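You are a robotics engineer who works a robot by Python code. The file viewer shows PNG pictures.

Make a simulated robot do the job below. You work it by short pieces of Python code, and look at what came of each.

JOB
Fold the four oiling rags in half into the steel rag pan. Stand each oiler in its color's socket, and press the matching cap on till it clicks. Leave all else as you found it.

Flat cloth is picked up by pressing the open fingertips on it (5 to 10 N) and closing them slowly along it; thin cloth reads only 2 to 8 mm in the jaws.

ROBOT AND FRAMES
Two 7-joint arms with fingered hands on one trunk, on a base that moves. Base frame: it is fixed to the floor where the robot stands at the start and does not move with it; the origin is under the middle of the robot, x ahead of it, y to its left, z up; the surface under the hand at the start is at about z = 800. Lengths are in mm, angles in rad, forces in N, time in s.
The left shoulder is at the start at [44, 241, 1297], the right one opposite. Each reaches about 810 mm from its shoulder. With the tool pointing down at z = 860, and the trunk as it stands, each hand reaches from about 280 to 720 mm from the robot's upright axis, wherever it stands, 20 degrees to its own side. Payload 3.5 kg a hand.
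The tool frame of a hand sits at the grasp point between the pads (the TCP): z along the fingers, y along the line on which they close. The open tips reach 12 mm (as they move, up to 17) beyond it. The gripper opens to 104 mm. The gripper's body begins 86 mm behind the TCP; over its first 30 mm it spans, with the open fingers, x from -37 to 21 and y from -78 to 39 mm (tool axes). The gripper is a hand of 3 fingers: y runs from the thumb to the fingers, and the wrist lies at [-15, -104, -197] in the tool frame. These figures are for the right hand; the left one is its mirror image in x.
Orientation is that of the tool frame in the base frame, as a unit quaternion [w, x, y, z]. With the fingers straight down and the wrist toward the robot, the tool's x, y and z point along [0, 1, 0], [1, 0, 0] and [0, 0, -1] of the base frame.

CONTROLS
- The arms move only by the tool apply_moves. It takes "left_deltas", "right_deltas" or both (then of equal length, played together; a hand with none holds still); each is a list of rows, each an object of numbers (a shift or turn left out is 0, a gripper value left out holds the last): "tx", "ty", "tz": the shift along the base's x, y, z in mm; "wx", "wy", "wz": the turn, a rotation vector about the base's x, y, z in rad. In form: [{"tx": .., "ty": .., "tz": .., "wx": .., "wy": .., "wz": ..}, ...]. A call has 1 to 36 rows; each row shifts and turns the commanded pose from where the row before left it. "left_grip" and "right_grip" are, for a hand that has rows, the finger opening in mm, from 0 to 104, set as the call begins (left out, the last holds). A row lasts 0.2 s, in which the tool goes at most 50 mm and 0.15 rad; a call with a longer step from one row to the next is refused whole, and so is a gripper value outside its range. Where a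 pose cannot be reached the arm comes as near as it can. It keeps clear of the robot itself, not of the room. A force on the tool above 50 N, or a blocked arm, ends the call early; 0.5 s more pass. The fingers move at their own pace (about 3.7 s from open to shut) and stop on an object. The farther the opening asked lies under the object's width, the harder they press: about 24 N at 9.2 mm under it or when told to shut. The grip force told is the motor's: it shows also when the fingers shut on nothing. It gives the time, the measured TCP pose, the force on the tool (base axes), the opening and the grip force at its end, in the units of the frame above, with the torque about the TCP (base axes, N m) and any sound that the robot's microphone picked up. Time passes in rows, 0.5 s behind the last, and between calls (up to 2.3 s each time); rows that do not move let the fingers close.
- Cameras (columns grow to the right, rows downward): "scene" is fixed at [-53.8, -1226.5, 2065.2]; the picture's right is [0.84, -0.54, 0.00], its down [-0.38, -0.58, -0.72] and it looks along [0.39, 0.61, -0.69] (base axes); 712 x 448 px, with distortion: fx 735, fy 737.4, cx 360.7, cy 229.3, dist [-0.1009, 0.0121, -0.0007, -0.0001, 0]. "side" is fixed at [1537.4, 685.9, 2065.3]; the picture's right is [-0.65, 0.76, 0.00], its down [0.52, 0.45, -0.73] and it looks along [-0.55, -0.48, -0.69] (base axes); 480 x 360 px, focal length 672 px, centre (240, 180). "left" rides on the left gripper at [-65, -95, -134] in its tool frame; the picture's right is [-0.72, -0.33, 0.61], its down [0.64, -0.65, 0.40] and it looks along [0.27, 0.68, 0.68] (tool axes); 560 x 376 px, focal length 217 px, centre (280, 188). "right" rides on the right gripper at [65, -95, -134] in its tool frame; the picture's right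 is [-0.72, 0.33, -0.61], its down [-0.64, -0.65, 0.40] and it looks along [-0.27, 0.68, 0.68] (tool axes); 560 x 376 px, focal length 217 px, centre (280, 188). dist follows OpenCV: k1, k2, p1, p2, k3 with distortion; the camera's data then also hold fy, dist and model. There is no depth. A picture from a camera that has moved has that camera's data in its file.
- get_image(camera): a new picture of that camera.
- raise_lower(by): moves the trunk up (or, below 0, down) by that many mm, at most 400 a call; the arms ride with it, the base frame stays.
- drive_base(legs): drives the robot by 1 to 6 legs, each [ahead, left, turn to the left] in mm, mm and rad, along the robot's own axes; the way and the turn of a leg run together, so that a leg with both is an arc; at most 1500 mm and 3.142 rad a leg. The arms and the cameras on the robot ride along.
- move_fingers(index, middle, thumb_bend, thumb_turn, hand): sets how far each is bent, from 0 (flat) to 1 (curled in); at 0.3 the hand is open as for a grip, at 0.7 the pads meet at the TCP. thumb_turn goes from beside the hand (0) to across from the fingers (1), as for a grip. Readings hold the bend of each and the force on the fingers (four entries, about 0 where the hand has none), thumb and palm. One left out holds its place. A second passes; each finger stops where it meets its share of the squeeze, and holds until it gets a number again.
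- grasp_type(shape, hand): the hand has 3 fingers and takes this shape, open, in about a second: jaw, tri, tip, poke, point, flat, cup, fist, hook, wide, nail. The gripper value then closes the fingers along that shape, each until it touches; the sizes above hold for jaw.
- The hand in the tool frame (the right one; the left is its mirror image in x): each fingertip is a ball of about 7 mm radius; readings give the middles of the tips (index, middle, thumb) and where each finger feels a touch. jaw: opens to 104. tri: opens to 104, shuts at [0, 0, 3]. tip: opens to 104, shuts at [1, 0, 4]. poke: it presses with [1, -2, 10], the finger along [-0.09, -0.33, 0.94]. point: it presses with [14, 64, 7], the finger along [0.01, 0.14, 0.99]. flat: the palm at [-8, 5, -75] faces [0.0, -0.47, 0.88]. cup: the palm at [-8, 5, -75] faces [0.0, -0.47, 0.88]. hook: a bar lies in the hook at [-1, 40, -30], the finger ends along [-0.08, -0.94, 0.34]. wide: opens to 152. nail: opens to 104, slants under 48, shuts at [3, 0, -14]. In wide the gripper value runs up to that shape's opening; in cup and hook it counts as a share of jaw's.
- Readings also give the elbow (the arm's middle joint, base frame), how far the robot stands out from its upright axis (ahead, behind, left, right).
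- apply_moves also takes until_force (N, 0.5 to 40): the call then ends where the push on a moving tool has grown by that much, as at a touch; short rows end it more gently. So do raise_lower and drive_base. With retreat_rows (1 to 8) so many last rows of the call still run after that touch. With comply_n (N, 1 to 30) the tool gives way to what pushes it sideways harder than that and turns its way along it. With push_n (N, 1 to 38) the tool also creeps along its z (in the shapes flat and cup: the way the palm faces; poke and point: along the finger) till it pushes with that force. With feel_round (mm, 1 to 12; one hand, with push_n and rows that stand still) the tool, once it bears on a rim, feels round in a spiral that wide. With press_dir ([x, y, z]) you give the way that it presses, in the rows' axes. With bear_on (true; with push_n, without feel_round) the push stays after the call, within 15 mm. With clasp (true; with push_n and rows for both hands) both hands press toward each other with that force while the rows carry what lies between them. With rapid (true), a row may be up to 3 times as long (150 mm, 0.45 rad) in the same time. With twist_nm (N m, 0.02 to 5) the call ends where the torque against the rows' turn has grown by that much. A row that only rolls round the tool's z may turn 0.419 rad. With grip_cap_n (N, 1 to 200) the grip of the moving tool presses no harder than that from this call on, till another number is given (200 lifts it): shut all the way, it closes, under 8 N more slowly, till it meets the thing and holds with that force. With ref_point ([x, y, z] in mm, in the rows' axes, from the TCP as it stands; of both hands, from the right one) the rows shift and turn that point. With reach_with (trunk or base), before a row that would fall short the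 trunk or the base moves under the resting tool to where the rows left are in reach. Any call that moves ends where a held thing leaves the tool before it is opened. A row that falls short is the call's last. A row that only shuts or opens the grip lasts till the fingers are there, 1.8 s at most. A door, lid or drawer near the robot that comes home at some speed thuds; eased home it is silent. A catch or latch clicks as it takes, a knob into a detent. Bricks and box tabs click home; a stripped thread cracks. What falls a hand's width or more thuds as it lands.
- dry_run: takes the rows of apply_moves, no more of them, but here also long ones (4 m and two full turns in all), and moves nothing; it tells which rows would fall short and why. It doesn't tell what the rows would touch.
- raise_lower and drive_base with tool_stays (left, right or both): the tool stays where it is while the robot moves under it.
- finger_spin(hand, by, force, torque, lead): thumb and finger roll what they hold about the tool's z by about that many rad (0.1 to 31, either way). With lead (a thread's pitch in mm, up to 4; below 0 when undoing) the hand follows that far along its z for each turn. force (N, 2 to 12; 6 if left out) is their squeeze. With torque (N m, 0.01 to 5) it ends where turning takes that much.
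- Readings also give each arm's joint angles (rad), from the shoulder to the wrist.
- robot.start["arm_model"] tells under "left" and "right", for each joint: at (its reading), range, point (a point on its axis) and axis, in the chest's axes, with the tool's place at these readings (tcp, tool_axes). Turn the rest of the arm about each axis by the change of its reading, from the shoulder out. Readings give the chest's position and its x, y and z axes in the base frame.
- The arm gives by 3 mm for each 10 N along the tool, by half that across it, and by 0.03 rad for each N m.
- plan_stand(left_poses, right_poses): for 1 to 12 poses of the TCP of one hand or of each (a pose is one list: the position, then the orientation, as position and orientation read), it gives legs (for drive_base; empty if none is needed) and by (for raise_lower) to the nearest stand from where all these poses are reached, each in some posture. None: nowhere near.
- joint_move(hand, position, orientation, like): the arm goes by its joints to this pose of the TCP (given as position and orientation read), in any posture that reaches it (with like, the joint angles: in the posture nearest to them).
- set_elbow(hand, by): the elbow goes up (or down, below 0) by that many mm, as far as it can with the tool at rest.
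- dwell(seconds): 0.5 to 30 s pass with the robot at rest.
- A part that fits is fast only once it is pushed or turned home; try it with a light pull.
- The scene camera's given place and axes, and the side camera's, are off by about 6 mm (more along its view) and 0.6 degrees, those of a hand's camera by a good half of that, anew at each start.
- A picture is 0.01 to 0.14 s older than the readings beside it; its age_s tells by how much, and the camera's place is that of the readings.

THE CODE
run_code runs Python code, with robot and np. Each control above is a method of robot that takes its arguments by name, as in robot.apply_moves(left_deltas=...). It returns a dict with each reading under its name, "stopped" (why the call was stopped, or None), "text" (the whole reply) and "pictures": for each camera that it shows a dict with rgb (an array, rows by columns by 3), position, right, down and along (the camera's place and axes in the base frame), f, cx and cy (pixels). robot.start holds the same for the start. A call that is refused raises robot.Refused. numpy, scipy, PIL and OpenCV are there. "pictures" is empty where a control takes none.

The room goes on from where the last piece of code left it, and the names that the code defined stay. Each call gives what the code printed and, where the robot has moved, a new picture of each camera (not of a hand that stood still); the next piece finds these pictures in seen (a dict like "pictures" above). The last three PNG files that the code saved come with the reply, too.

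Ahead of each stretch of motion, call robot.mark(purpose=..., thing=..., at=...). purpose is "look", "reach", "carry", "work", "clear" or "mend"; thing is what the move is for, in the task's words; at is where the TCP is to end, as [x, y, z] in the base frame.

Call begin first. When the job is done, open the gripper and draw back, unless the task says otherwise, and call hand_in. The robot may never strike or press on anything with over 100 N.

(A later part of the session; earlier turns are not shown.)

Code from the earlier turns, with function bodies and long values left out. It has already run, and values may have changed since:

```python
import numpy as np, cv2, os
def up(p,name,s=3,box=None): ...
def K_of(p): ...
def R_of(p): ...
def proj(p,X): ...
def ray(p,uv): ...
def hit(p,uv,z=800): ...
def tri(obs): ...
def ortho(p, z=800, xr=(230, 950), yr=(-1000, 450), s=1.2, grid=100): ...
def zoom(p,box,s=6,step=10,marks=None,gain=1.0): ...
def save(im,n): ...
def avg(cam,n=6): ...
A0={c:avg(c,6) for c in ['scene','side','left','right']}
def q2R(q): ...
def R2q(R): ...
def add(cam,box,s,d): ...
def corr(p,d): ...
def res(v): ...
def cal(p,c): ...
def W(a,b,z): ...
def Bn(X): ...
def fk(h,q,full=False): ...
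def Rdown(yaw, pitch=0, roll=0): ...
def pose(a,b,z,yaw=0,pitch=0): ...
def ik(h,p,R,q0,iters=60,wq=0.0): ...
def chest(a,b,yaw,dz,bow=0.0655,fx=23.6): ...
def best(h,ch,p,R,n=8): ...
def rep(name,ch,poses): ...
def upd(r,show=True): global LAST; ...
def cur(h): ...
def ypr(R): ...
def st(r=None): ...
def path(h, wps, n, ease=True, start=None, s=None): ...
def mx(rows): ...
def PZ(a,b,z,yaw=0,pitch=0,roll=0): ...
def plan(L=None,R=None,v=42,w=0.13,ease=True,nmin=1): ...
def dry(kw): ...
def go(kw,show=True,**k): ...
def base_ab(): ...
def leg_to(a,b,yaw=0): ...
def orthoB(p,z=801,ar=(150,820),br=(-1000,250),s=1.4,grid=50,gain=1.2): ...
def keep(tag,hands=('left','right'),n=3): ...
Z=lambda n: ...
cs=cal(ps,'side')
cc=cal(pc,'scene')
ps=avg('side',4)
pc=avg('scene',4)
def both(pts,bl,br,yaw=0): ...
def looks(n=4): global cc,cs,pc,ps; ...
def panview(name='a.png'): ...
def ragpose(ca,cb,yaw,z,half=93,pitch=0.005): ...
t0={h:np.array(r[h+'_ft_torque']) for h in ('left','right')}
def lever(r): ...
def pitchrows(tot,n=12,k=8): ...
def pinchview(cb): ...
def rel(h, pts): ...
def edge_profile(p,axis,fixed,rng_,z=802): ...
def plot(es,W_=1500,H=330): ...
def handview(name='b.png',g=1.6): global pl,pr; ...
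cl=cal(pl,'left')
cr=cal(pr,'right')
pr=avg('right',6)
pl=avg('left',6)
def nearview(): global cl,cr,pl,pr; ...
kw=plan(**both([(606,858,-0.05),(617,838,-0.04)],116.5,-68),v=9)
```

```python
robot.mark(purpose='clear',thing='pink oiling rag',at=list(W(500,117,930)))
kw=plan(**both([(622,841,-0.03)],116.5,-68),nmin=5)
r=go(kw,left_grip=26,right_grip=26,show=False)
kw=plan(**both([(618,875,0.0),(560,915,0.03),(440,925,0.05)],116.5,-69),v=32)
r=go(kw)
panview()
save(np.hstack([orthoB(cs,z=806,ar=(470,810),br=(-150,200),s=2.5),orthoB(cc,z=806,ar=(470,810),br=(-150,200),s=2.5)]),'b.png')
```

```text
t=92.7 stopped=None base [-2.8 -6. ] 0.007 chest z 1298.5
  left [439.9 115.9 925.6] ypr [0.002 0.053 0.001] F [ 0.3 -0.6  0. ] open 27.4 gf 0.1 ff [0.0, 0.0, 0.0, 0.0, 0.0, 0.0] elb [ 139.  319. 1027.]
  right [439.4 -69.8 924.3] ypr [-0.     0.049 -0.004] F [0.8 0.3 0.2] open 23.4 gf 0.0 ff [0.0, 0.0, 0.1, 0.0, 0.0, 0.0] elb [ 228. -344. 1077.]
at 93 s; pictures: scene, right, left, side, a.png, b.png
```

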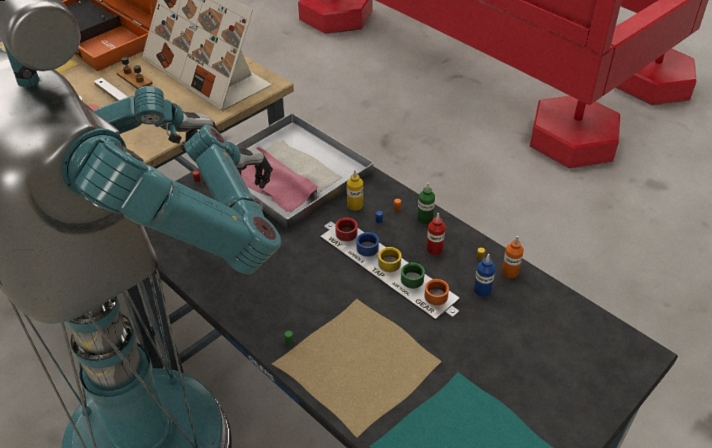

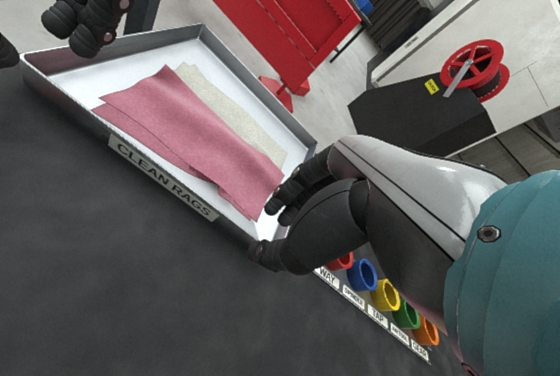

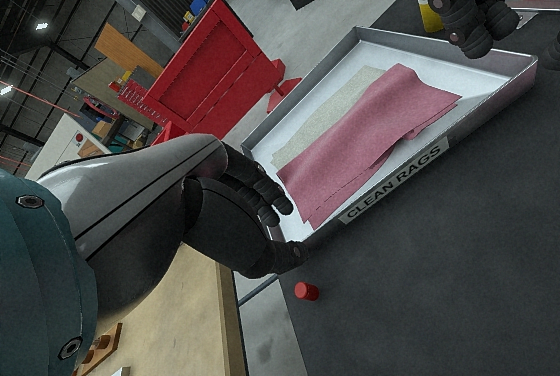

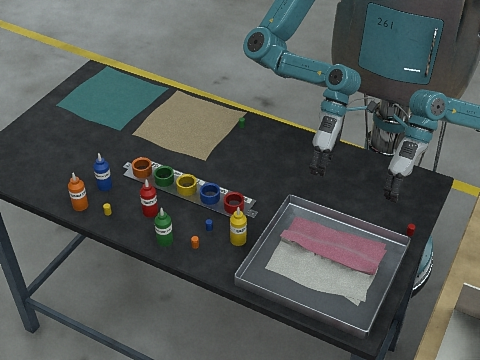

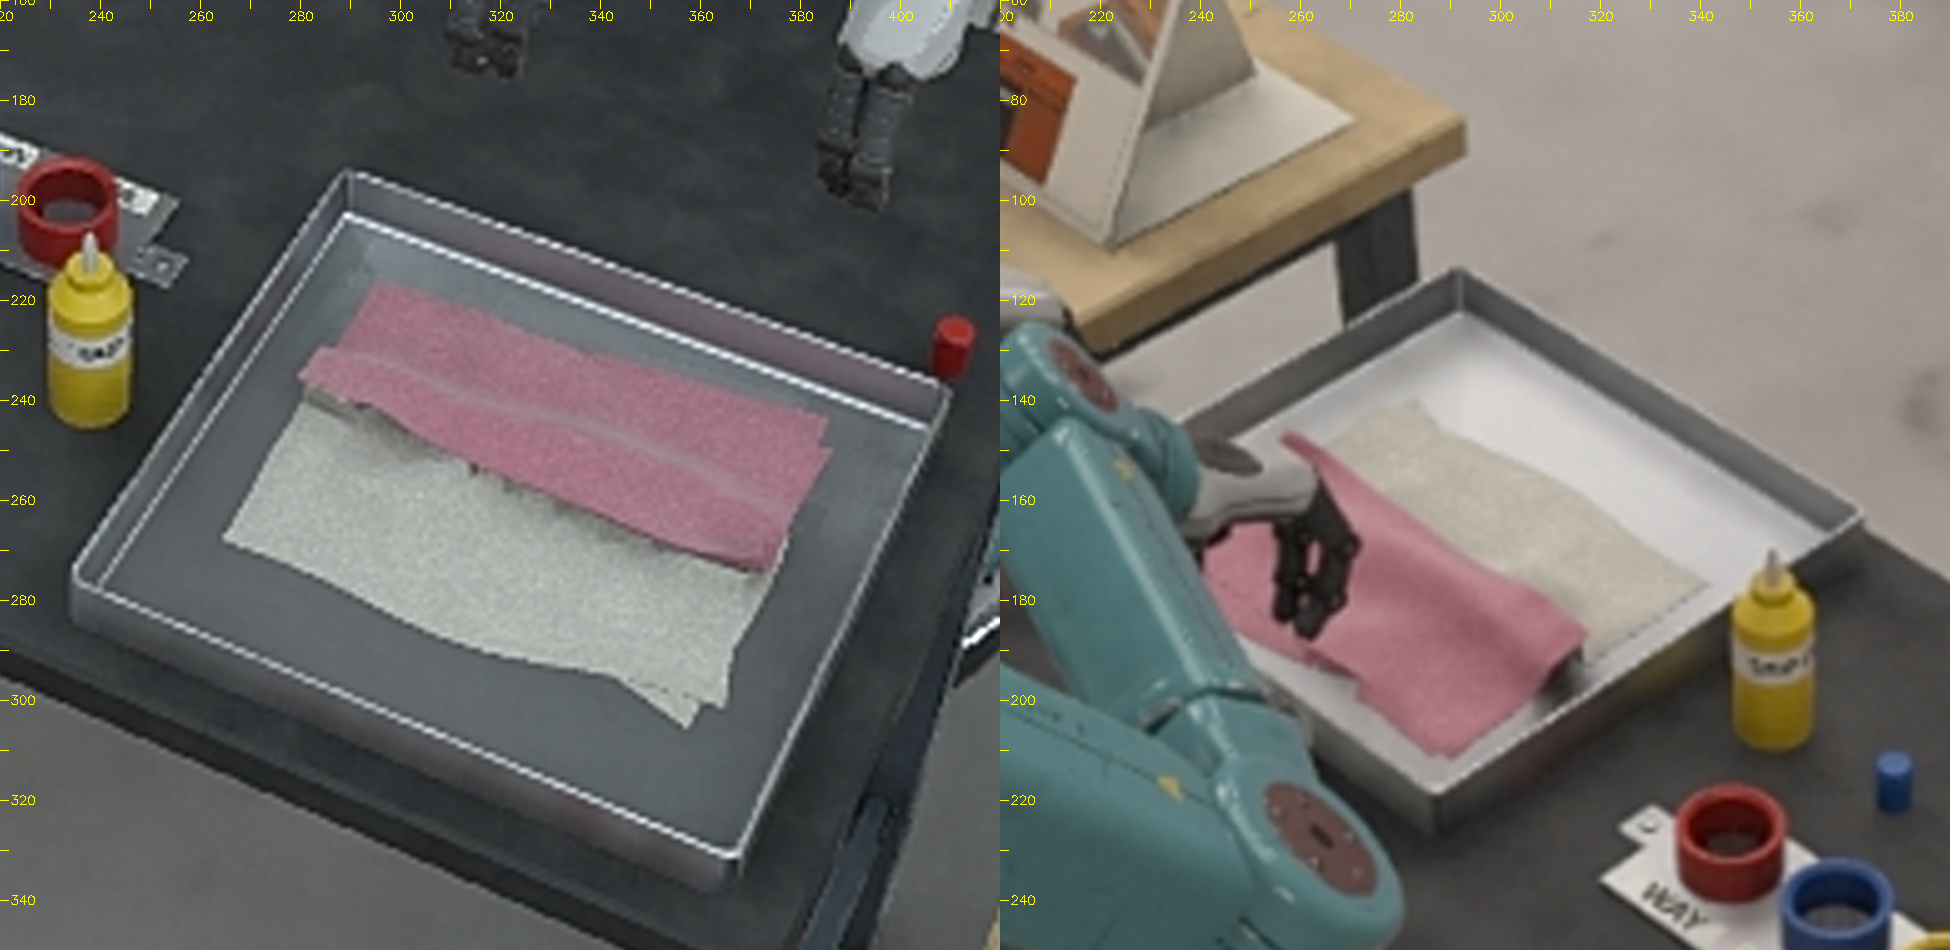

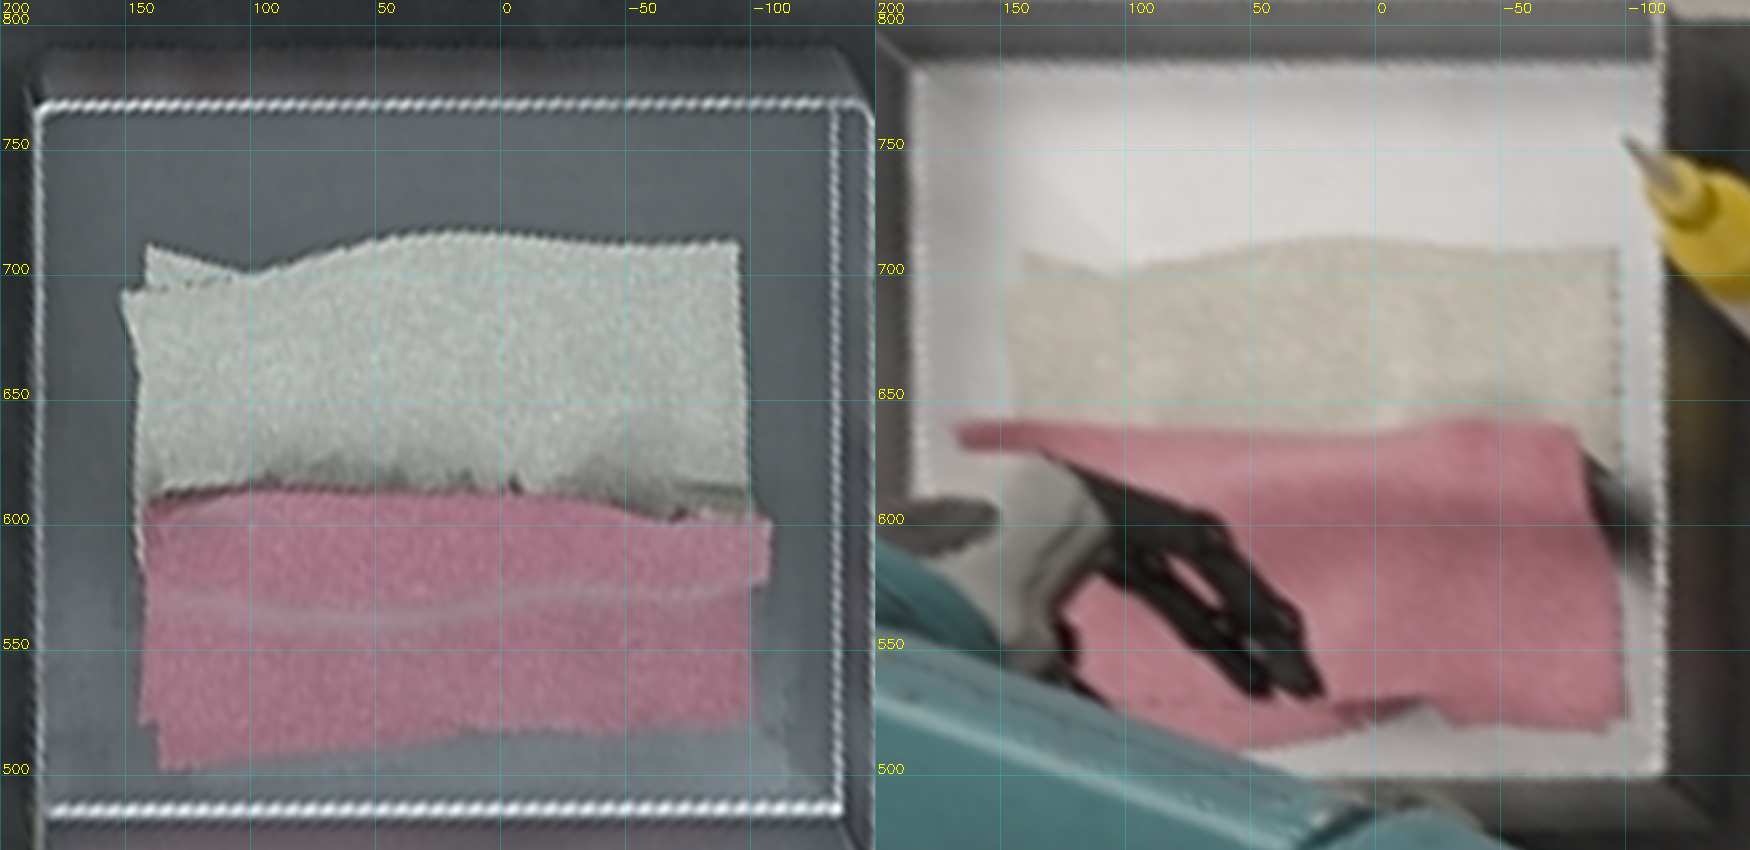

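```python
TAN=(321,-548,0.003)
l,rr=ragpose(*TAN,812)
robot.mark(purpose='reach',thing='tan oiling rag',at=list(l[0]))
r=upd(robot.drive_base(legs=[leg_to(-20,-545,0.0)]))
keep('to tan')
l0,r0=ragpose(*TAN,822)
l1,r1=ragpose(TAN[0]+18,TAN[1],TAN[2],865,pitch=0.02)
kw=plan(L=[l1,l0],R=[r1,r0],v=30); d=dry(kw)
def press(kw,F=9.5,g=58):
    global t0
    r=go(kw,left_grip=g,right_grip=g)
    t0={h:np.array(r[h+'_ft_torque']) for h in ('left','right')}
    rows=[dict(tz=-4.0),dict(tz=-3.0)]+Z(5)
    r=go(dict(left_deltas=rows,right_deltas=rows),push_n=F); lever(r); return r
if 'every row' in d['text']: r=press(kw)
```

```text
t=96.1 stopped=None base [ -15.2 -549.5] -0.004 chest z 1298.4
  left [ 425.3 -424.7  925.2] ypr [-0.008  0.05   0.002] F [ 0.1 -0.  -0.4] open 27.4 gf 0.0 ff [0.0, 0.1, 0.1, 0.0, 0.0, 0.0] elb [ 127. -219. 1027.]
  right [ 423.1 -609.8  924.8] ypr [-0.01   0.047 -0.003] F [-0.2  0.   0.4] open 23.4 gf 0.0 ff [0.0, 0.0, 0.0, 0.0, 0.0, 0.0] elb [ 211. -881. 1077.]
DRY n=8: every row is in reach
left fingertips at the last pose, as now bent (base frame): [[434.0, -375.0, 818.0], [430.0, -359.0, 818.0], [392.0, -379.0, 819.0]]
right fingertips at the last pose, as now bent (base frame): [[472.0, -544.0, 818.0], [475.0, -561.0, 818.0], [433.0, -559.0, 818.0]]
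t=98.7 stopped=None base [ -15.2 -550. ] -0.004 chest z 1298.8
  left [ 320.6 -455.1  822.2] ypr [ 0.001  0.008 -0.004] F [ 0.3  0.1 -0.1] open 56.3 gf 0.0 ff [0.1, 0.1, 0.0, 0.0, 0.0, 0.0] elb [  41. -220. 1009.]
  right [ 321.8 -640.6  822.1] ypr [ 0.008  0.001 -0.002] F [ 0.3 -0.1  0.2] open 57.0 gf 0.0 ff [0.0, 0.0, 0.1, 0.0, 0.0, 0.1] elb [ 135. -923. 1048.]
t=100.6 stopped=None base [ -15.2 -550. ] -0.004 chest z 1299.0
  left [ 321.4 -455.5  813.3] ypr [ 0.004  0.013 -0.   ] F [-1.2  1.5 10.6] open 60.1 gf 3.9 ff [0.0, 0.0, 0.0, 0.0, 0.1, 0.1] elb [  40. -222. 1008.]
  right [ 322.2 -639.9  812.3] ypr [0.006 0.002 0.001] F [0.2 0.1 9.1] open 59.4 gf 0.1 ff [0.1, 0.0, 0.1, 0.0, 0.0, 0.1] elb [ 133. -920. 1046.]
left load at a 6 b 10 [[-5.9, 36.8, 3.7], [11.2, 34.9, 3.6], [1.5, -37.6, 2.2]]
right load at a -25 b -10 [[6.1, 35.5, 3.9], [-10.7, 36.2, 3.8], [0.0, -37.3, 3.2]]
at 101 s; pictures: scene, right, left, side
```

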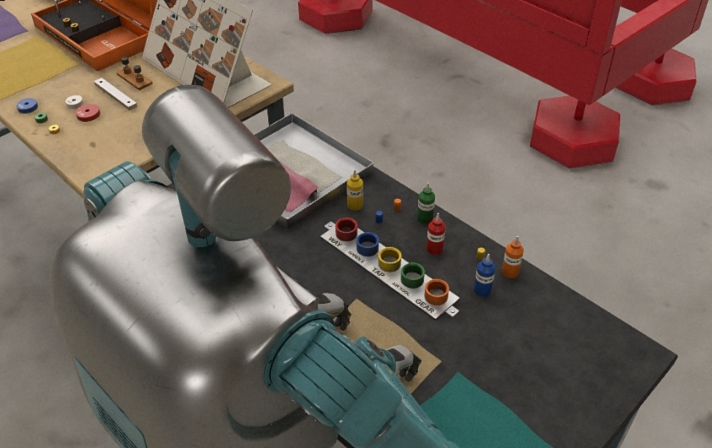

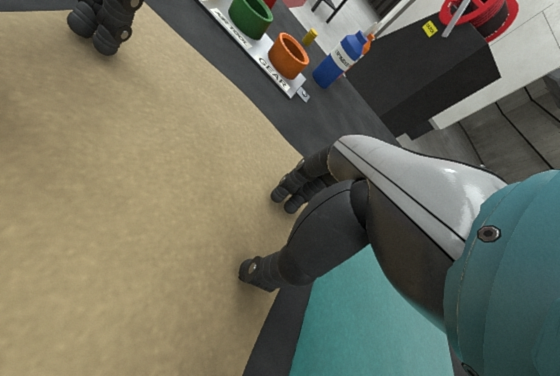

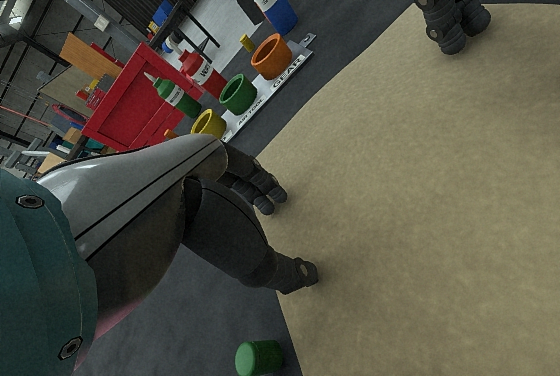

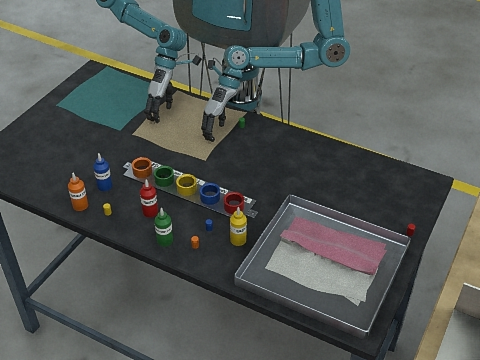

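```python
keep('on tan')
robot.mark(purpose='work',thing='tan oiling rag',at=list(l[0]))
def edges(cb,p,lo=(175,240),hi=(390,460)):
    out={}
    for nm,bb in (('L',(cb+108,cb+118)),('M',(cb-5,cb+5)),('R',(cb-114,cb-104))):
        out[nm]=(np.median(edge_profile(p,'a',lo,bb)[:,1]).round(1),np.median(edge_profile(p,'a',hi,bb)[:,1]).round(1))
    return out
print(edges(-545,cal(A0['side'],'side'),lo=(183,240)))
r=go(dict(left_deltas=pitchrows(0.002,6,4),right_deltas=pitchrows(0.002,6,4)),push_n=9.5,left_grip=30,right_grip=30)
lever(r)
pinchview(-545); print(edges(-545,cs,lo=(183,240)))
```

```text
{'L': (np.float64(189.6), np.float64(441.9)), 'M': (np.float64(195.0), np.float64(450.0)), 'R': (np.float64(190.7), np.float64(442.0))}
t=103.7 stopped=None base [ -15.2 -550. ] -0.004 chest z 1298.9
  left [ 323.8 -455.7  812.1] ypr [ 0.002  0.016 -0.   ] F [ 4.   0.2 10. ] open 16.8 gf 0.1 ff [0.0, 0.1, 0.0, 0.0, 0.1, 0.0] elb [  40. -223. 1008.]
  right [ 324.1 -640.2  810.9] ypr [0.008 0.012 0.002] F [ 2.6 -0.1  9.2] open 14.8 gf 0.3 ff [0.0, 0.0, 0.0, 0.0, 0.0, 0.0] elb [ 132. -920. 1046.]
left load at a 11 b 15 [[-6.2, 12.6, 3.1], [10.8, 12.4, 3.2], [-1.4, -9.6, 1.6]]
right load at a 3 b -2 [[6.3, 7.2, 2.9], [-11.0, 12.8, 2.6], [1.0, -10.9, 1.3]]
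{'L': (np.float64(206.8), np.float64(425.6)), 'M': (np.float64(184.9), np.float64(432.6)), 'R': (np.float64(228.4), np.float64(420.9))}
at 104 s; pictures: scene, right, left, side, a.png
```

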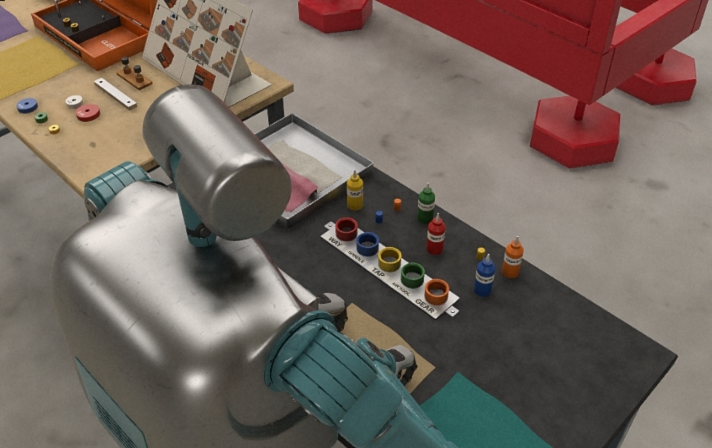

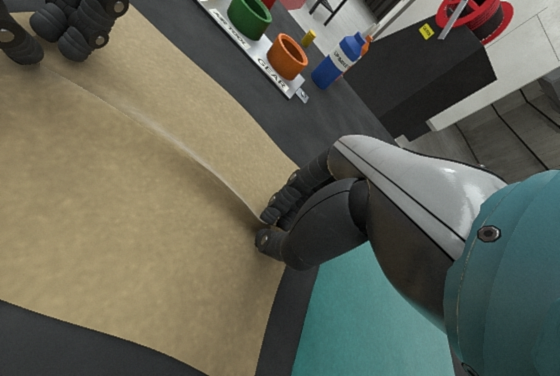

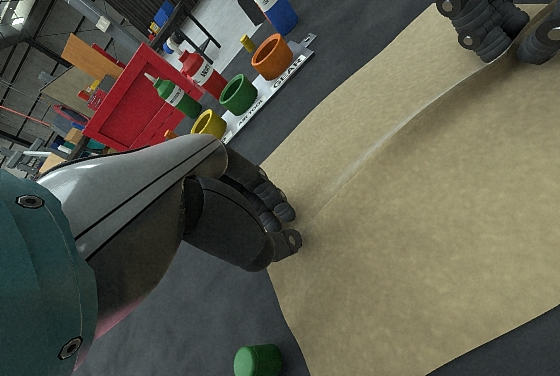

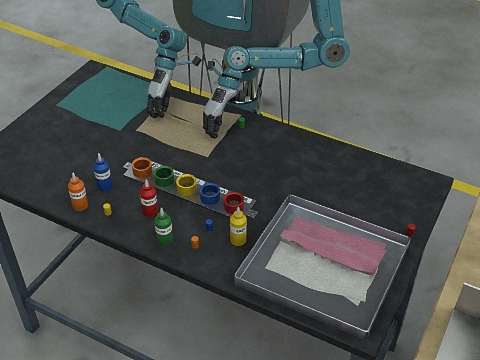

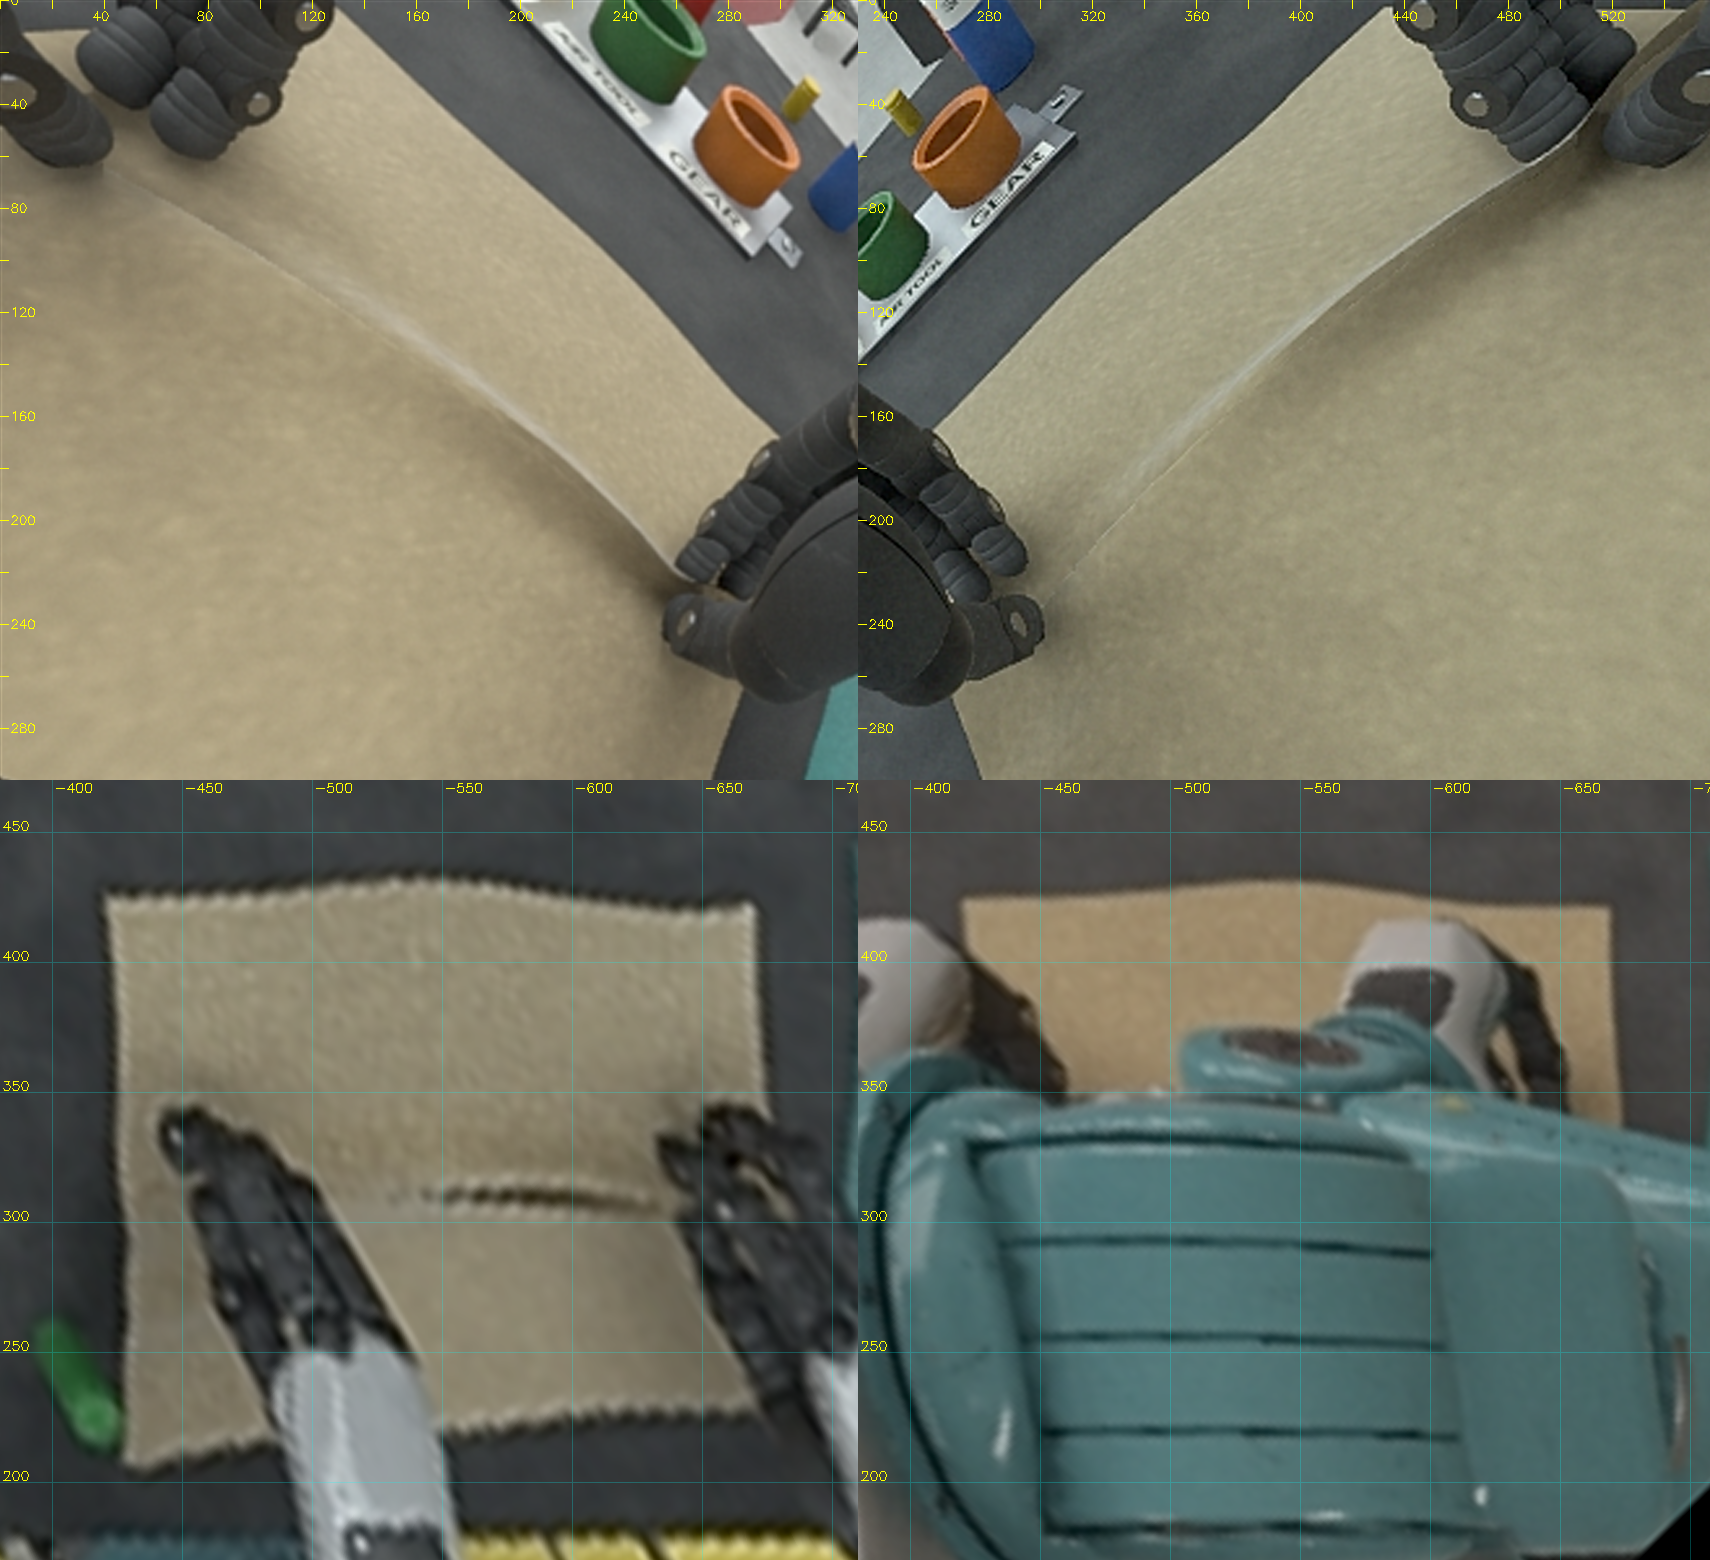

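```python
r=go(dict(left_deltas=Z(6),right_deltas=Z(6)),push_n=9.5,left_grip=0,right_grip=0)
lever(r)
pinchview(-545); print(edges(-545,cs,lo=(183,250)))
```

```text
t=105.7 stopped=stopped in row 6 (left hand): the held thing left the tool; the commanded pose is now the measured one base [ -15.3 -549.9] -0.004 chest z 1298.7
  left [ 324.1 -454.3  812.9] ypr [ 0.008  0.019 -0.005] F [ 1.1 -2.8  3.5] open 0.0 gf 0.0 ff [0.0, 0.1, 0.0, 0.1, 0.0, 0.0] elb [  39. -222. 1008.]
  right [ 324.  -640.2  812.8] ypr [0.005 0.016 0.002] F [0.7 1.1 2.4] open 0.8 gf 24.1 ff [0.1, 0.0, 0.1, 0.0, 0.1, 0.0] elb [ 131. -920. 1045.]
  ! stopped in row 6 (left hand): the held thing left the tool; the commanded pose is now the measured one
left load at a 14 b 23 [[-5.9, 9.4, 3.5], [11.9, 1.1, 3.7], [-0.9, -4.4, 2.0]]
right load at a 6 b 7 [[5.4, 3.8, 4.0], [-10.2, 3.9, 1.9], [-0.1, -8.1, 2.0]]
{'L': (np.float64(205.2), np.float64(421.7)), 'M': (np.float64(183.5), np.float64(426.9)), 'R': (np.float64(230.7), np.float64(410.7))}
at 106 s; pictures: scene, right, left, side, a.png
```

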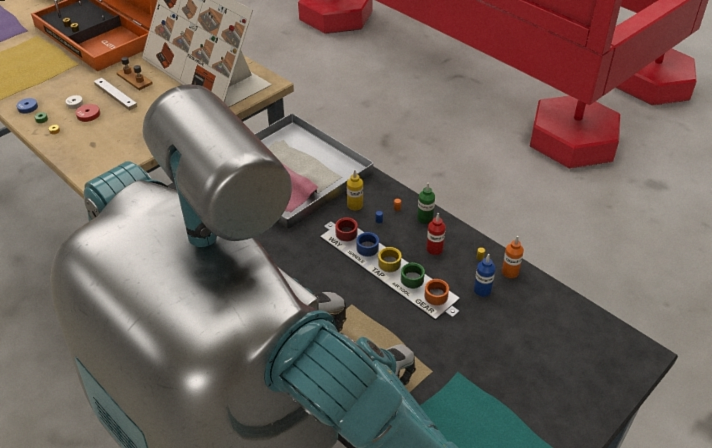

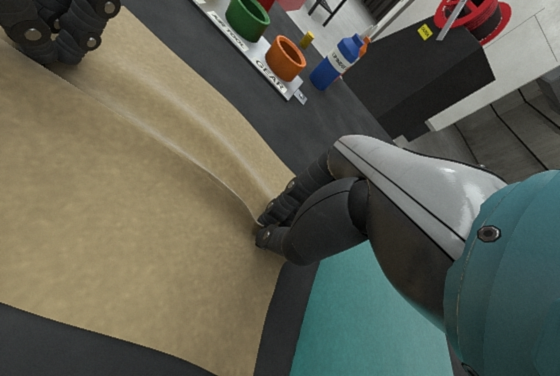

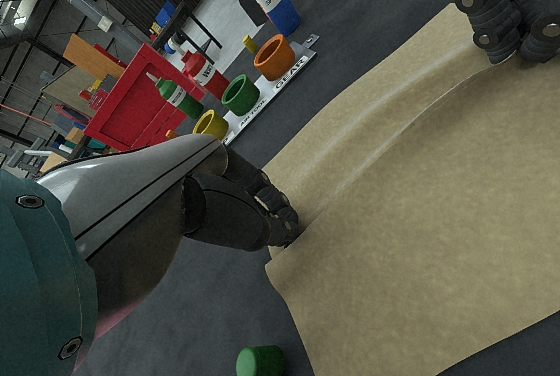

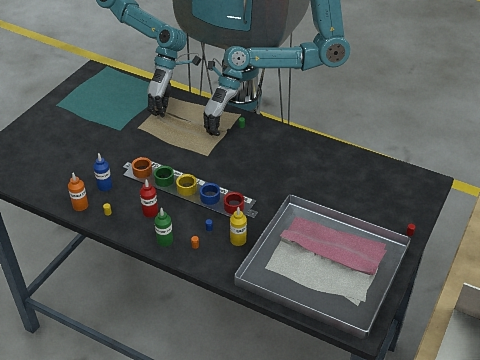

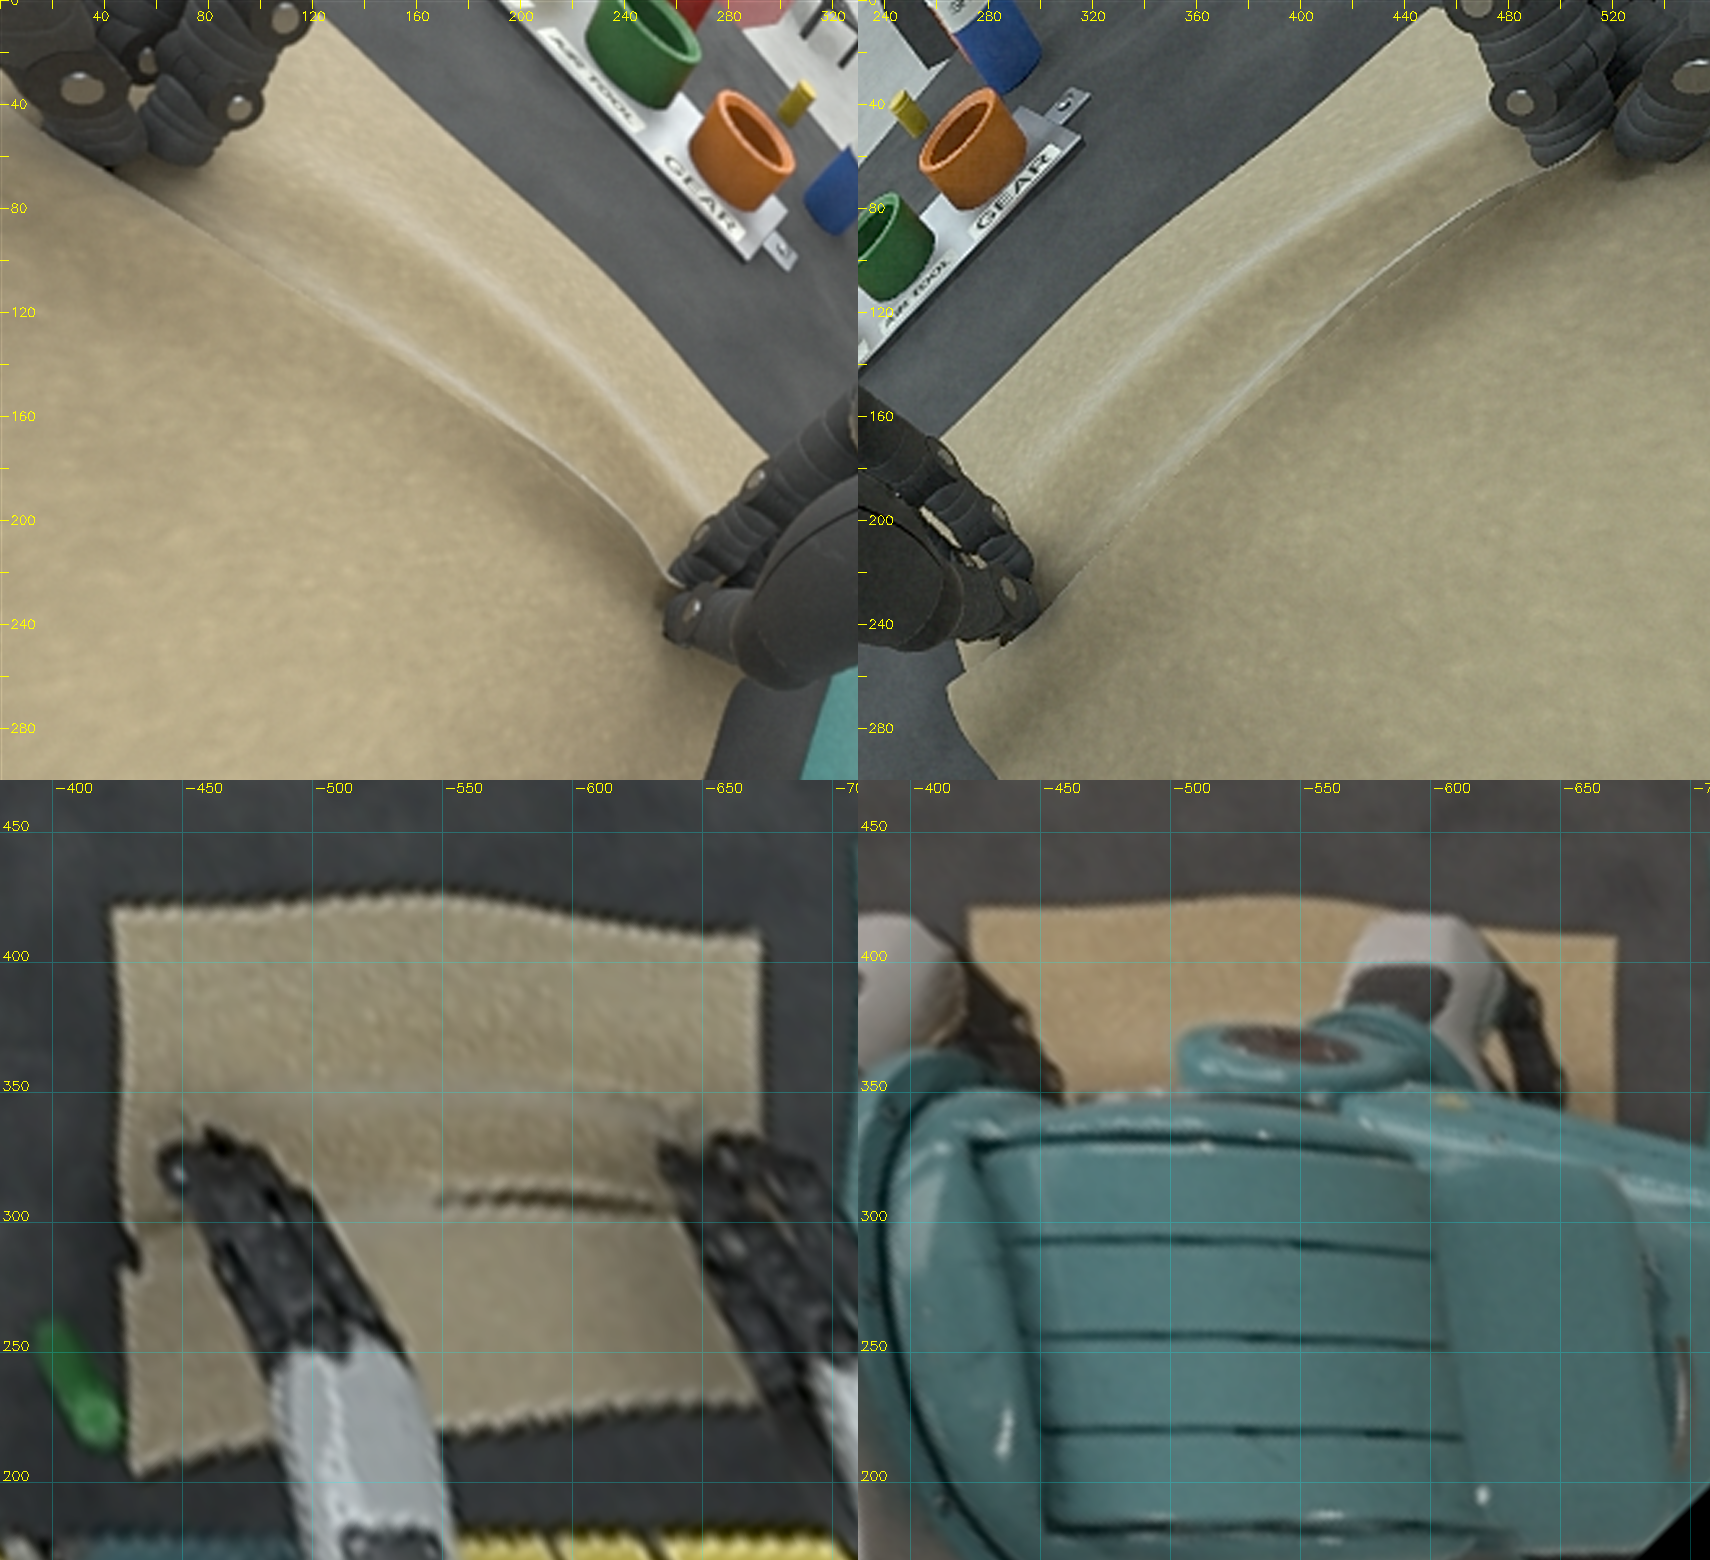

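```python
pl=avg('left',2);cl=cal(pl,'left')
print(Bn(tri([(cl,(264.7,262.8)),(cs,proj(cs,W(283,-426,801))[0])])[0]))
robot.mark(purpose='mend',thing='tan oiling rag',at=list(W(312,-456,812)))
r=go(dict(left_deltas=[dict(tz=12.0),dict(tz=10.0)]),show=False)
r=go(dict(left_deltas=path('left',[PZ(312,-456,836,0,0.016)],7)),left_grip=52,show=False)
t0['left']=np.array(r['left_ft_torque'])
rows=[dict(tz=-8.0),dict(tz=-8.0),dict(tz=-4.0),dict(tz=-1.0)]+Z(4)
r=go(dict(left_deltas=rows),push_n=6); lever(r)
pinchview(-545)
```

```text
[ 304.70324292 -421.76687843  815.97759856]
t=112.2 stopped=None base [ -15.2 -550. ] -0.004 chest z 1298.9
  left [ 312.2 -456.4  813.5] ypr [-0.005  0.014 -0.002] F [-0.6  1.4  7. ] open 52.6 gf 0.1 ff [0.1, 0.0, 0.0, 0.1, 0.0, 0.0] elb [  30. -222. 1007.]
  right [ 324.8 -640.1  813.2] ypr [0.005 0.016 0.002] F [0.2 0.1 5.2] open 0.0 gf 23.8 ff [0.0, 0.0, 0.1, 0.1, 0.0, 0.0] elb [ 131. -920. 1046.]
left load at a -36 b 8 [[-5.8, 32.6, 3.6], [10.2, 33.3, 3.7], [0.9, -34.5, 3.6]]
right load at a 2 b -6 [[5.7, 2.7, 4.3], [-10.8, 4.7, 1.2], [-0.5, -8.7, 1.9]]
at 112 s; pictures: scene, left, side, a.png
```

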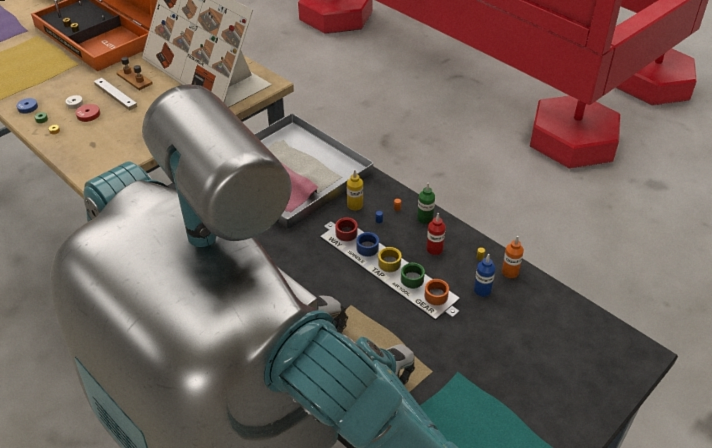

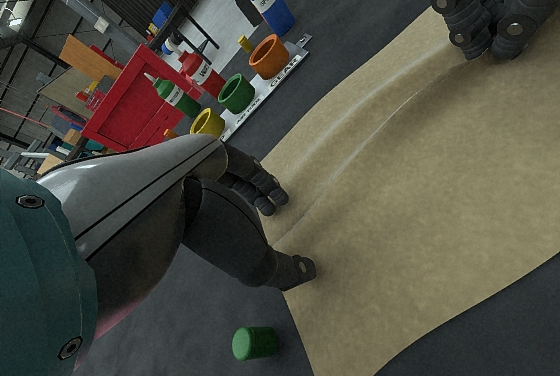

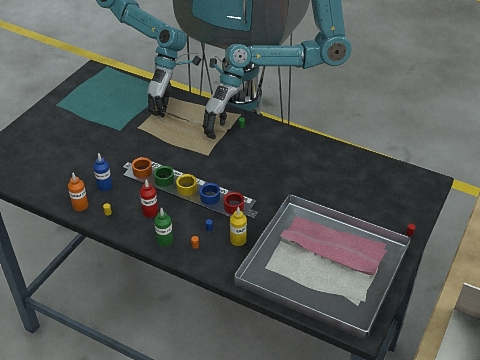

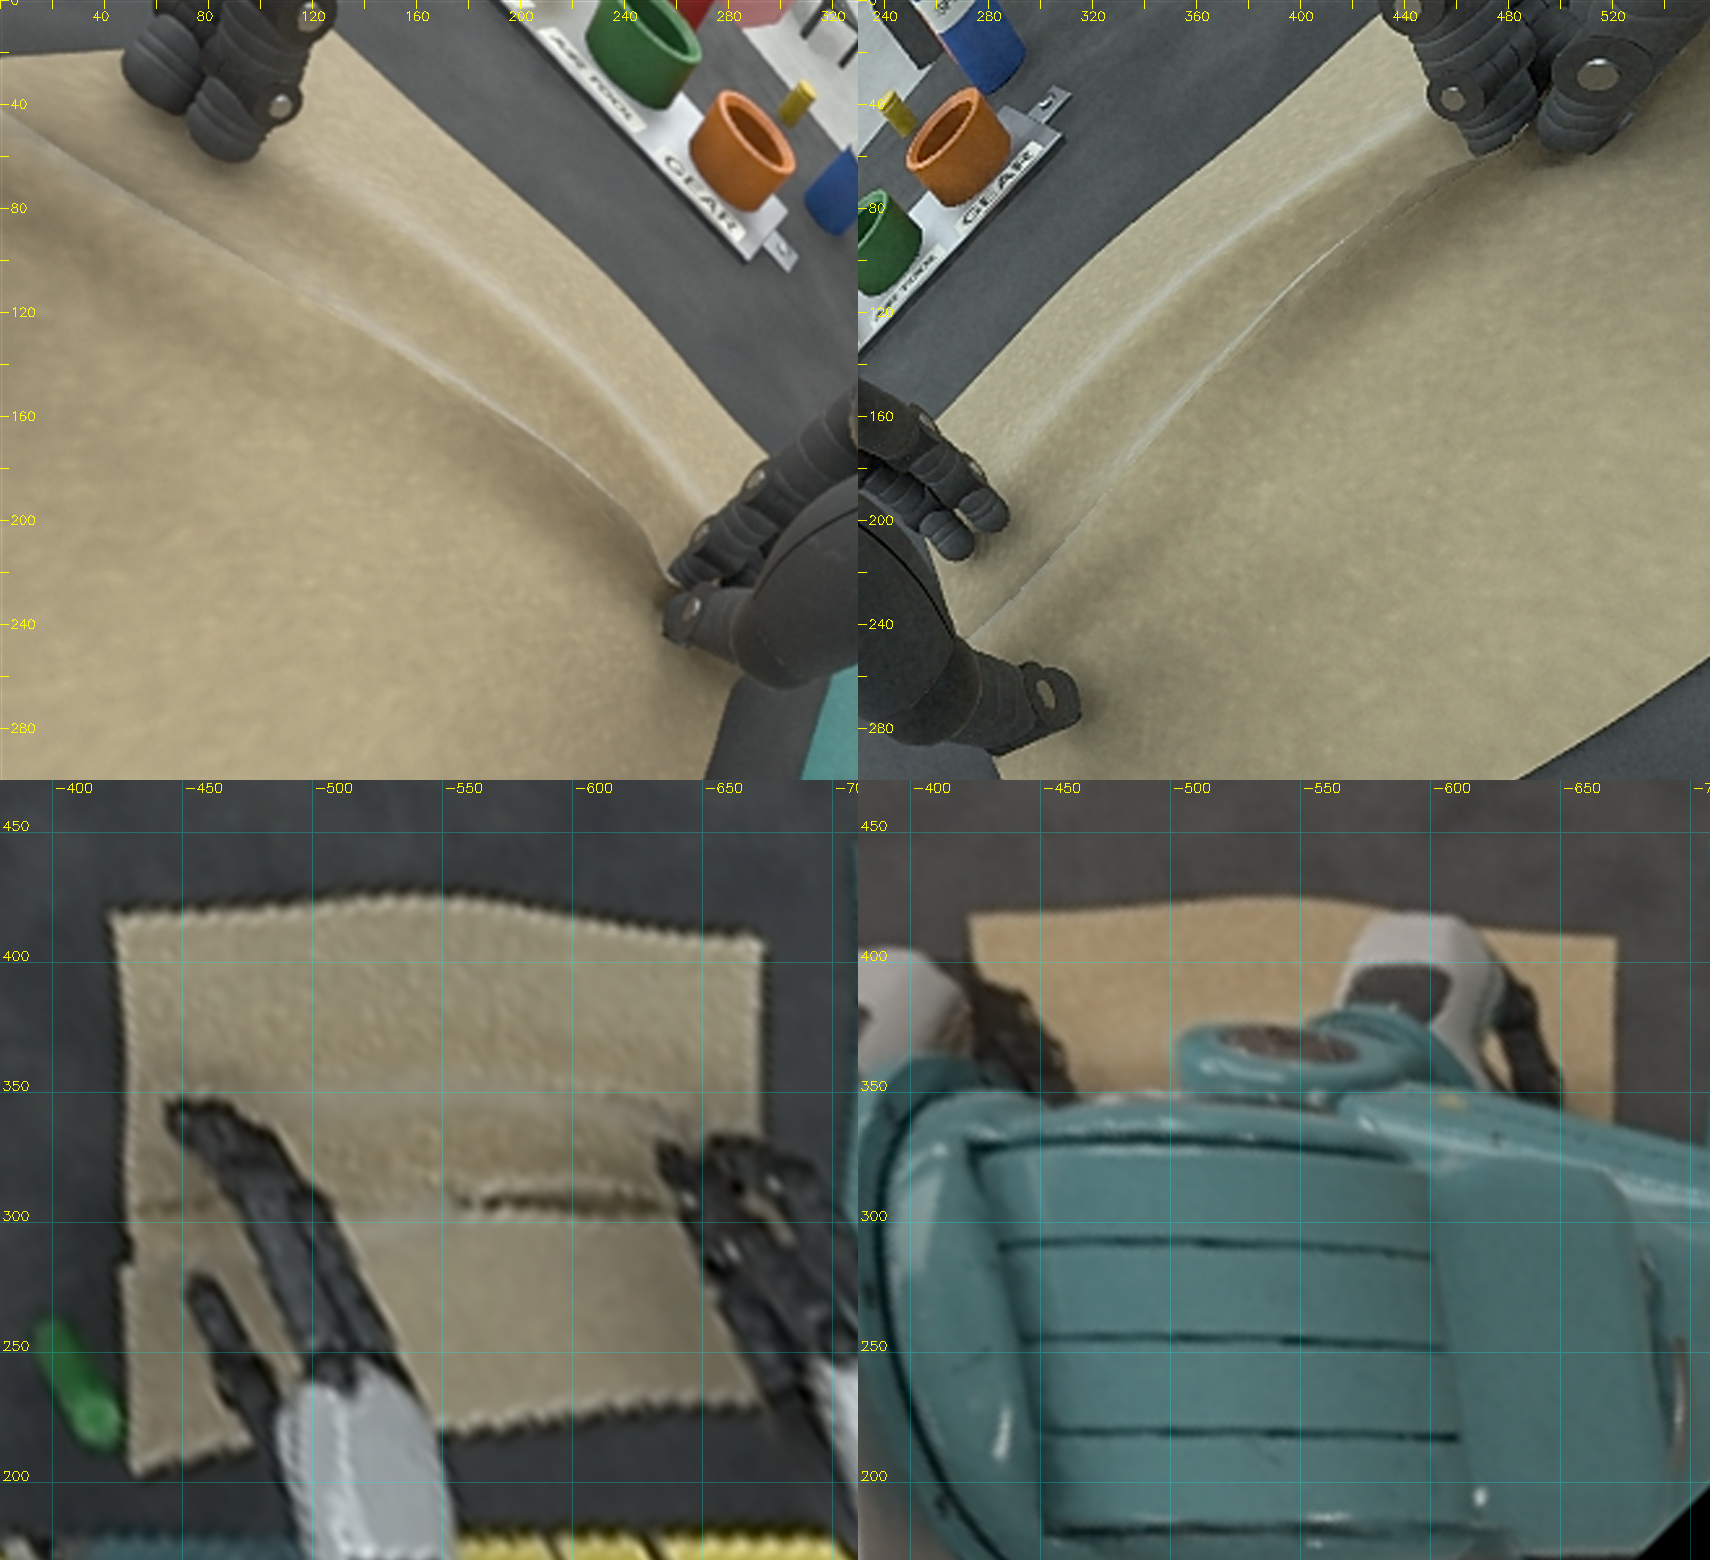

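```python
r=go(dict(left_deltas=pitchrows(-0.004,11,1)),push_n=7,left_grip=0); lever(r)
pinchview(-545); print(edges(-545,cs,lo=(183,260)))
```

```text
t=114.8 stopped=None base [ -15.2 -550. ] -0.004 chest z 1299.0
  left [ 312.9 -456.9  812.3] ypr [-0.002  0.014  0.001] F [0.8 0.  6.3] open 7.8 gf 24.0 ff [0.0, 0.0, 0.0, 0.0, 0.1, 0.1] elb [  31. -223. 1007.]
  right [ 324.7 -639.9  813.2] ypr [0.005 0.016 0.002] F [-0.   0.3  5.4] open 0.0 gf 24.1 ff [0.0, 0.0, 0.0, 0.0, 0.0, 0.0] elb [ 131. -920. 1046.]
left load at a -0 b 0 [[-5.6, -0.8, 1.3], [10.9, 2.7, 0.5], [-1.4, -15.3, 2.2]]
right load at a 0 b -8 [[5.7, 2.7, 4.3], [-10.8, 4.7, 1.2], [-0.5, -8.7, 1.9]]
{'L': (np.float64(220.8), np.float64(412.7)), 'M': (np.float64(215.2), np.float64(423.3)), 'R': (np.float64(230.6), np.float64(410.0))}
at 115 s; pictures: scene, left, side, a.png
```

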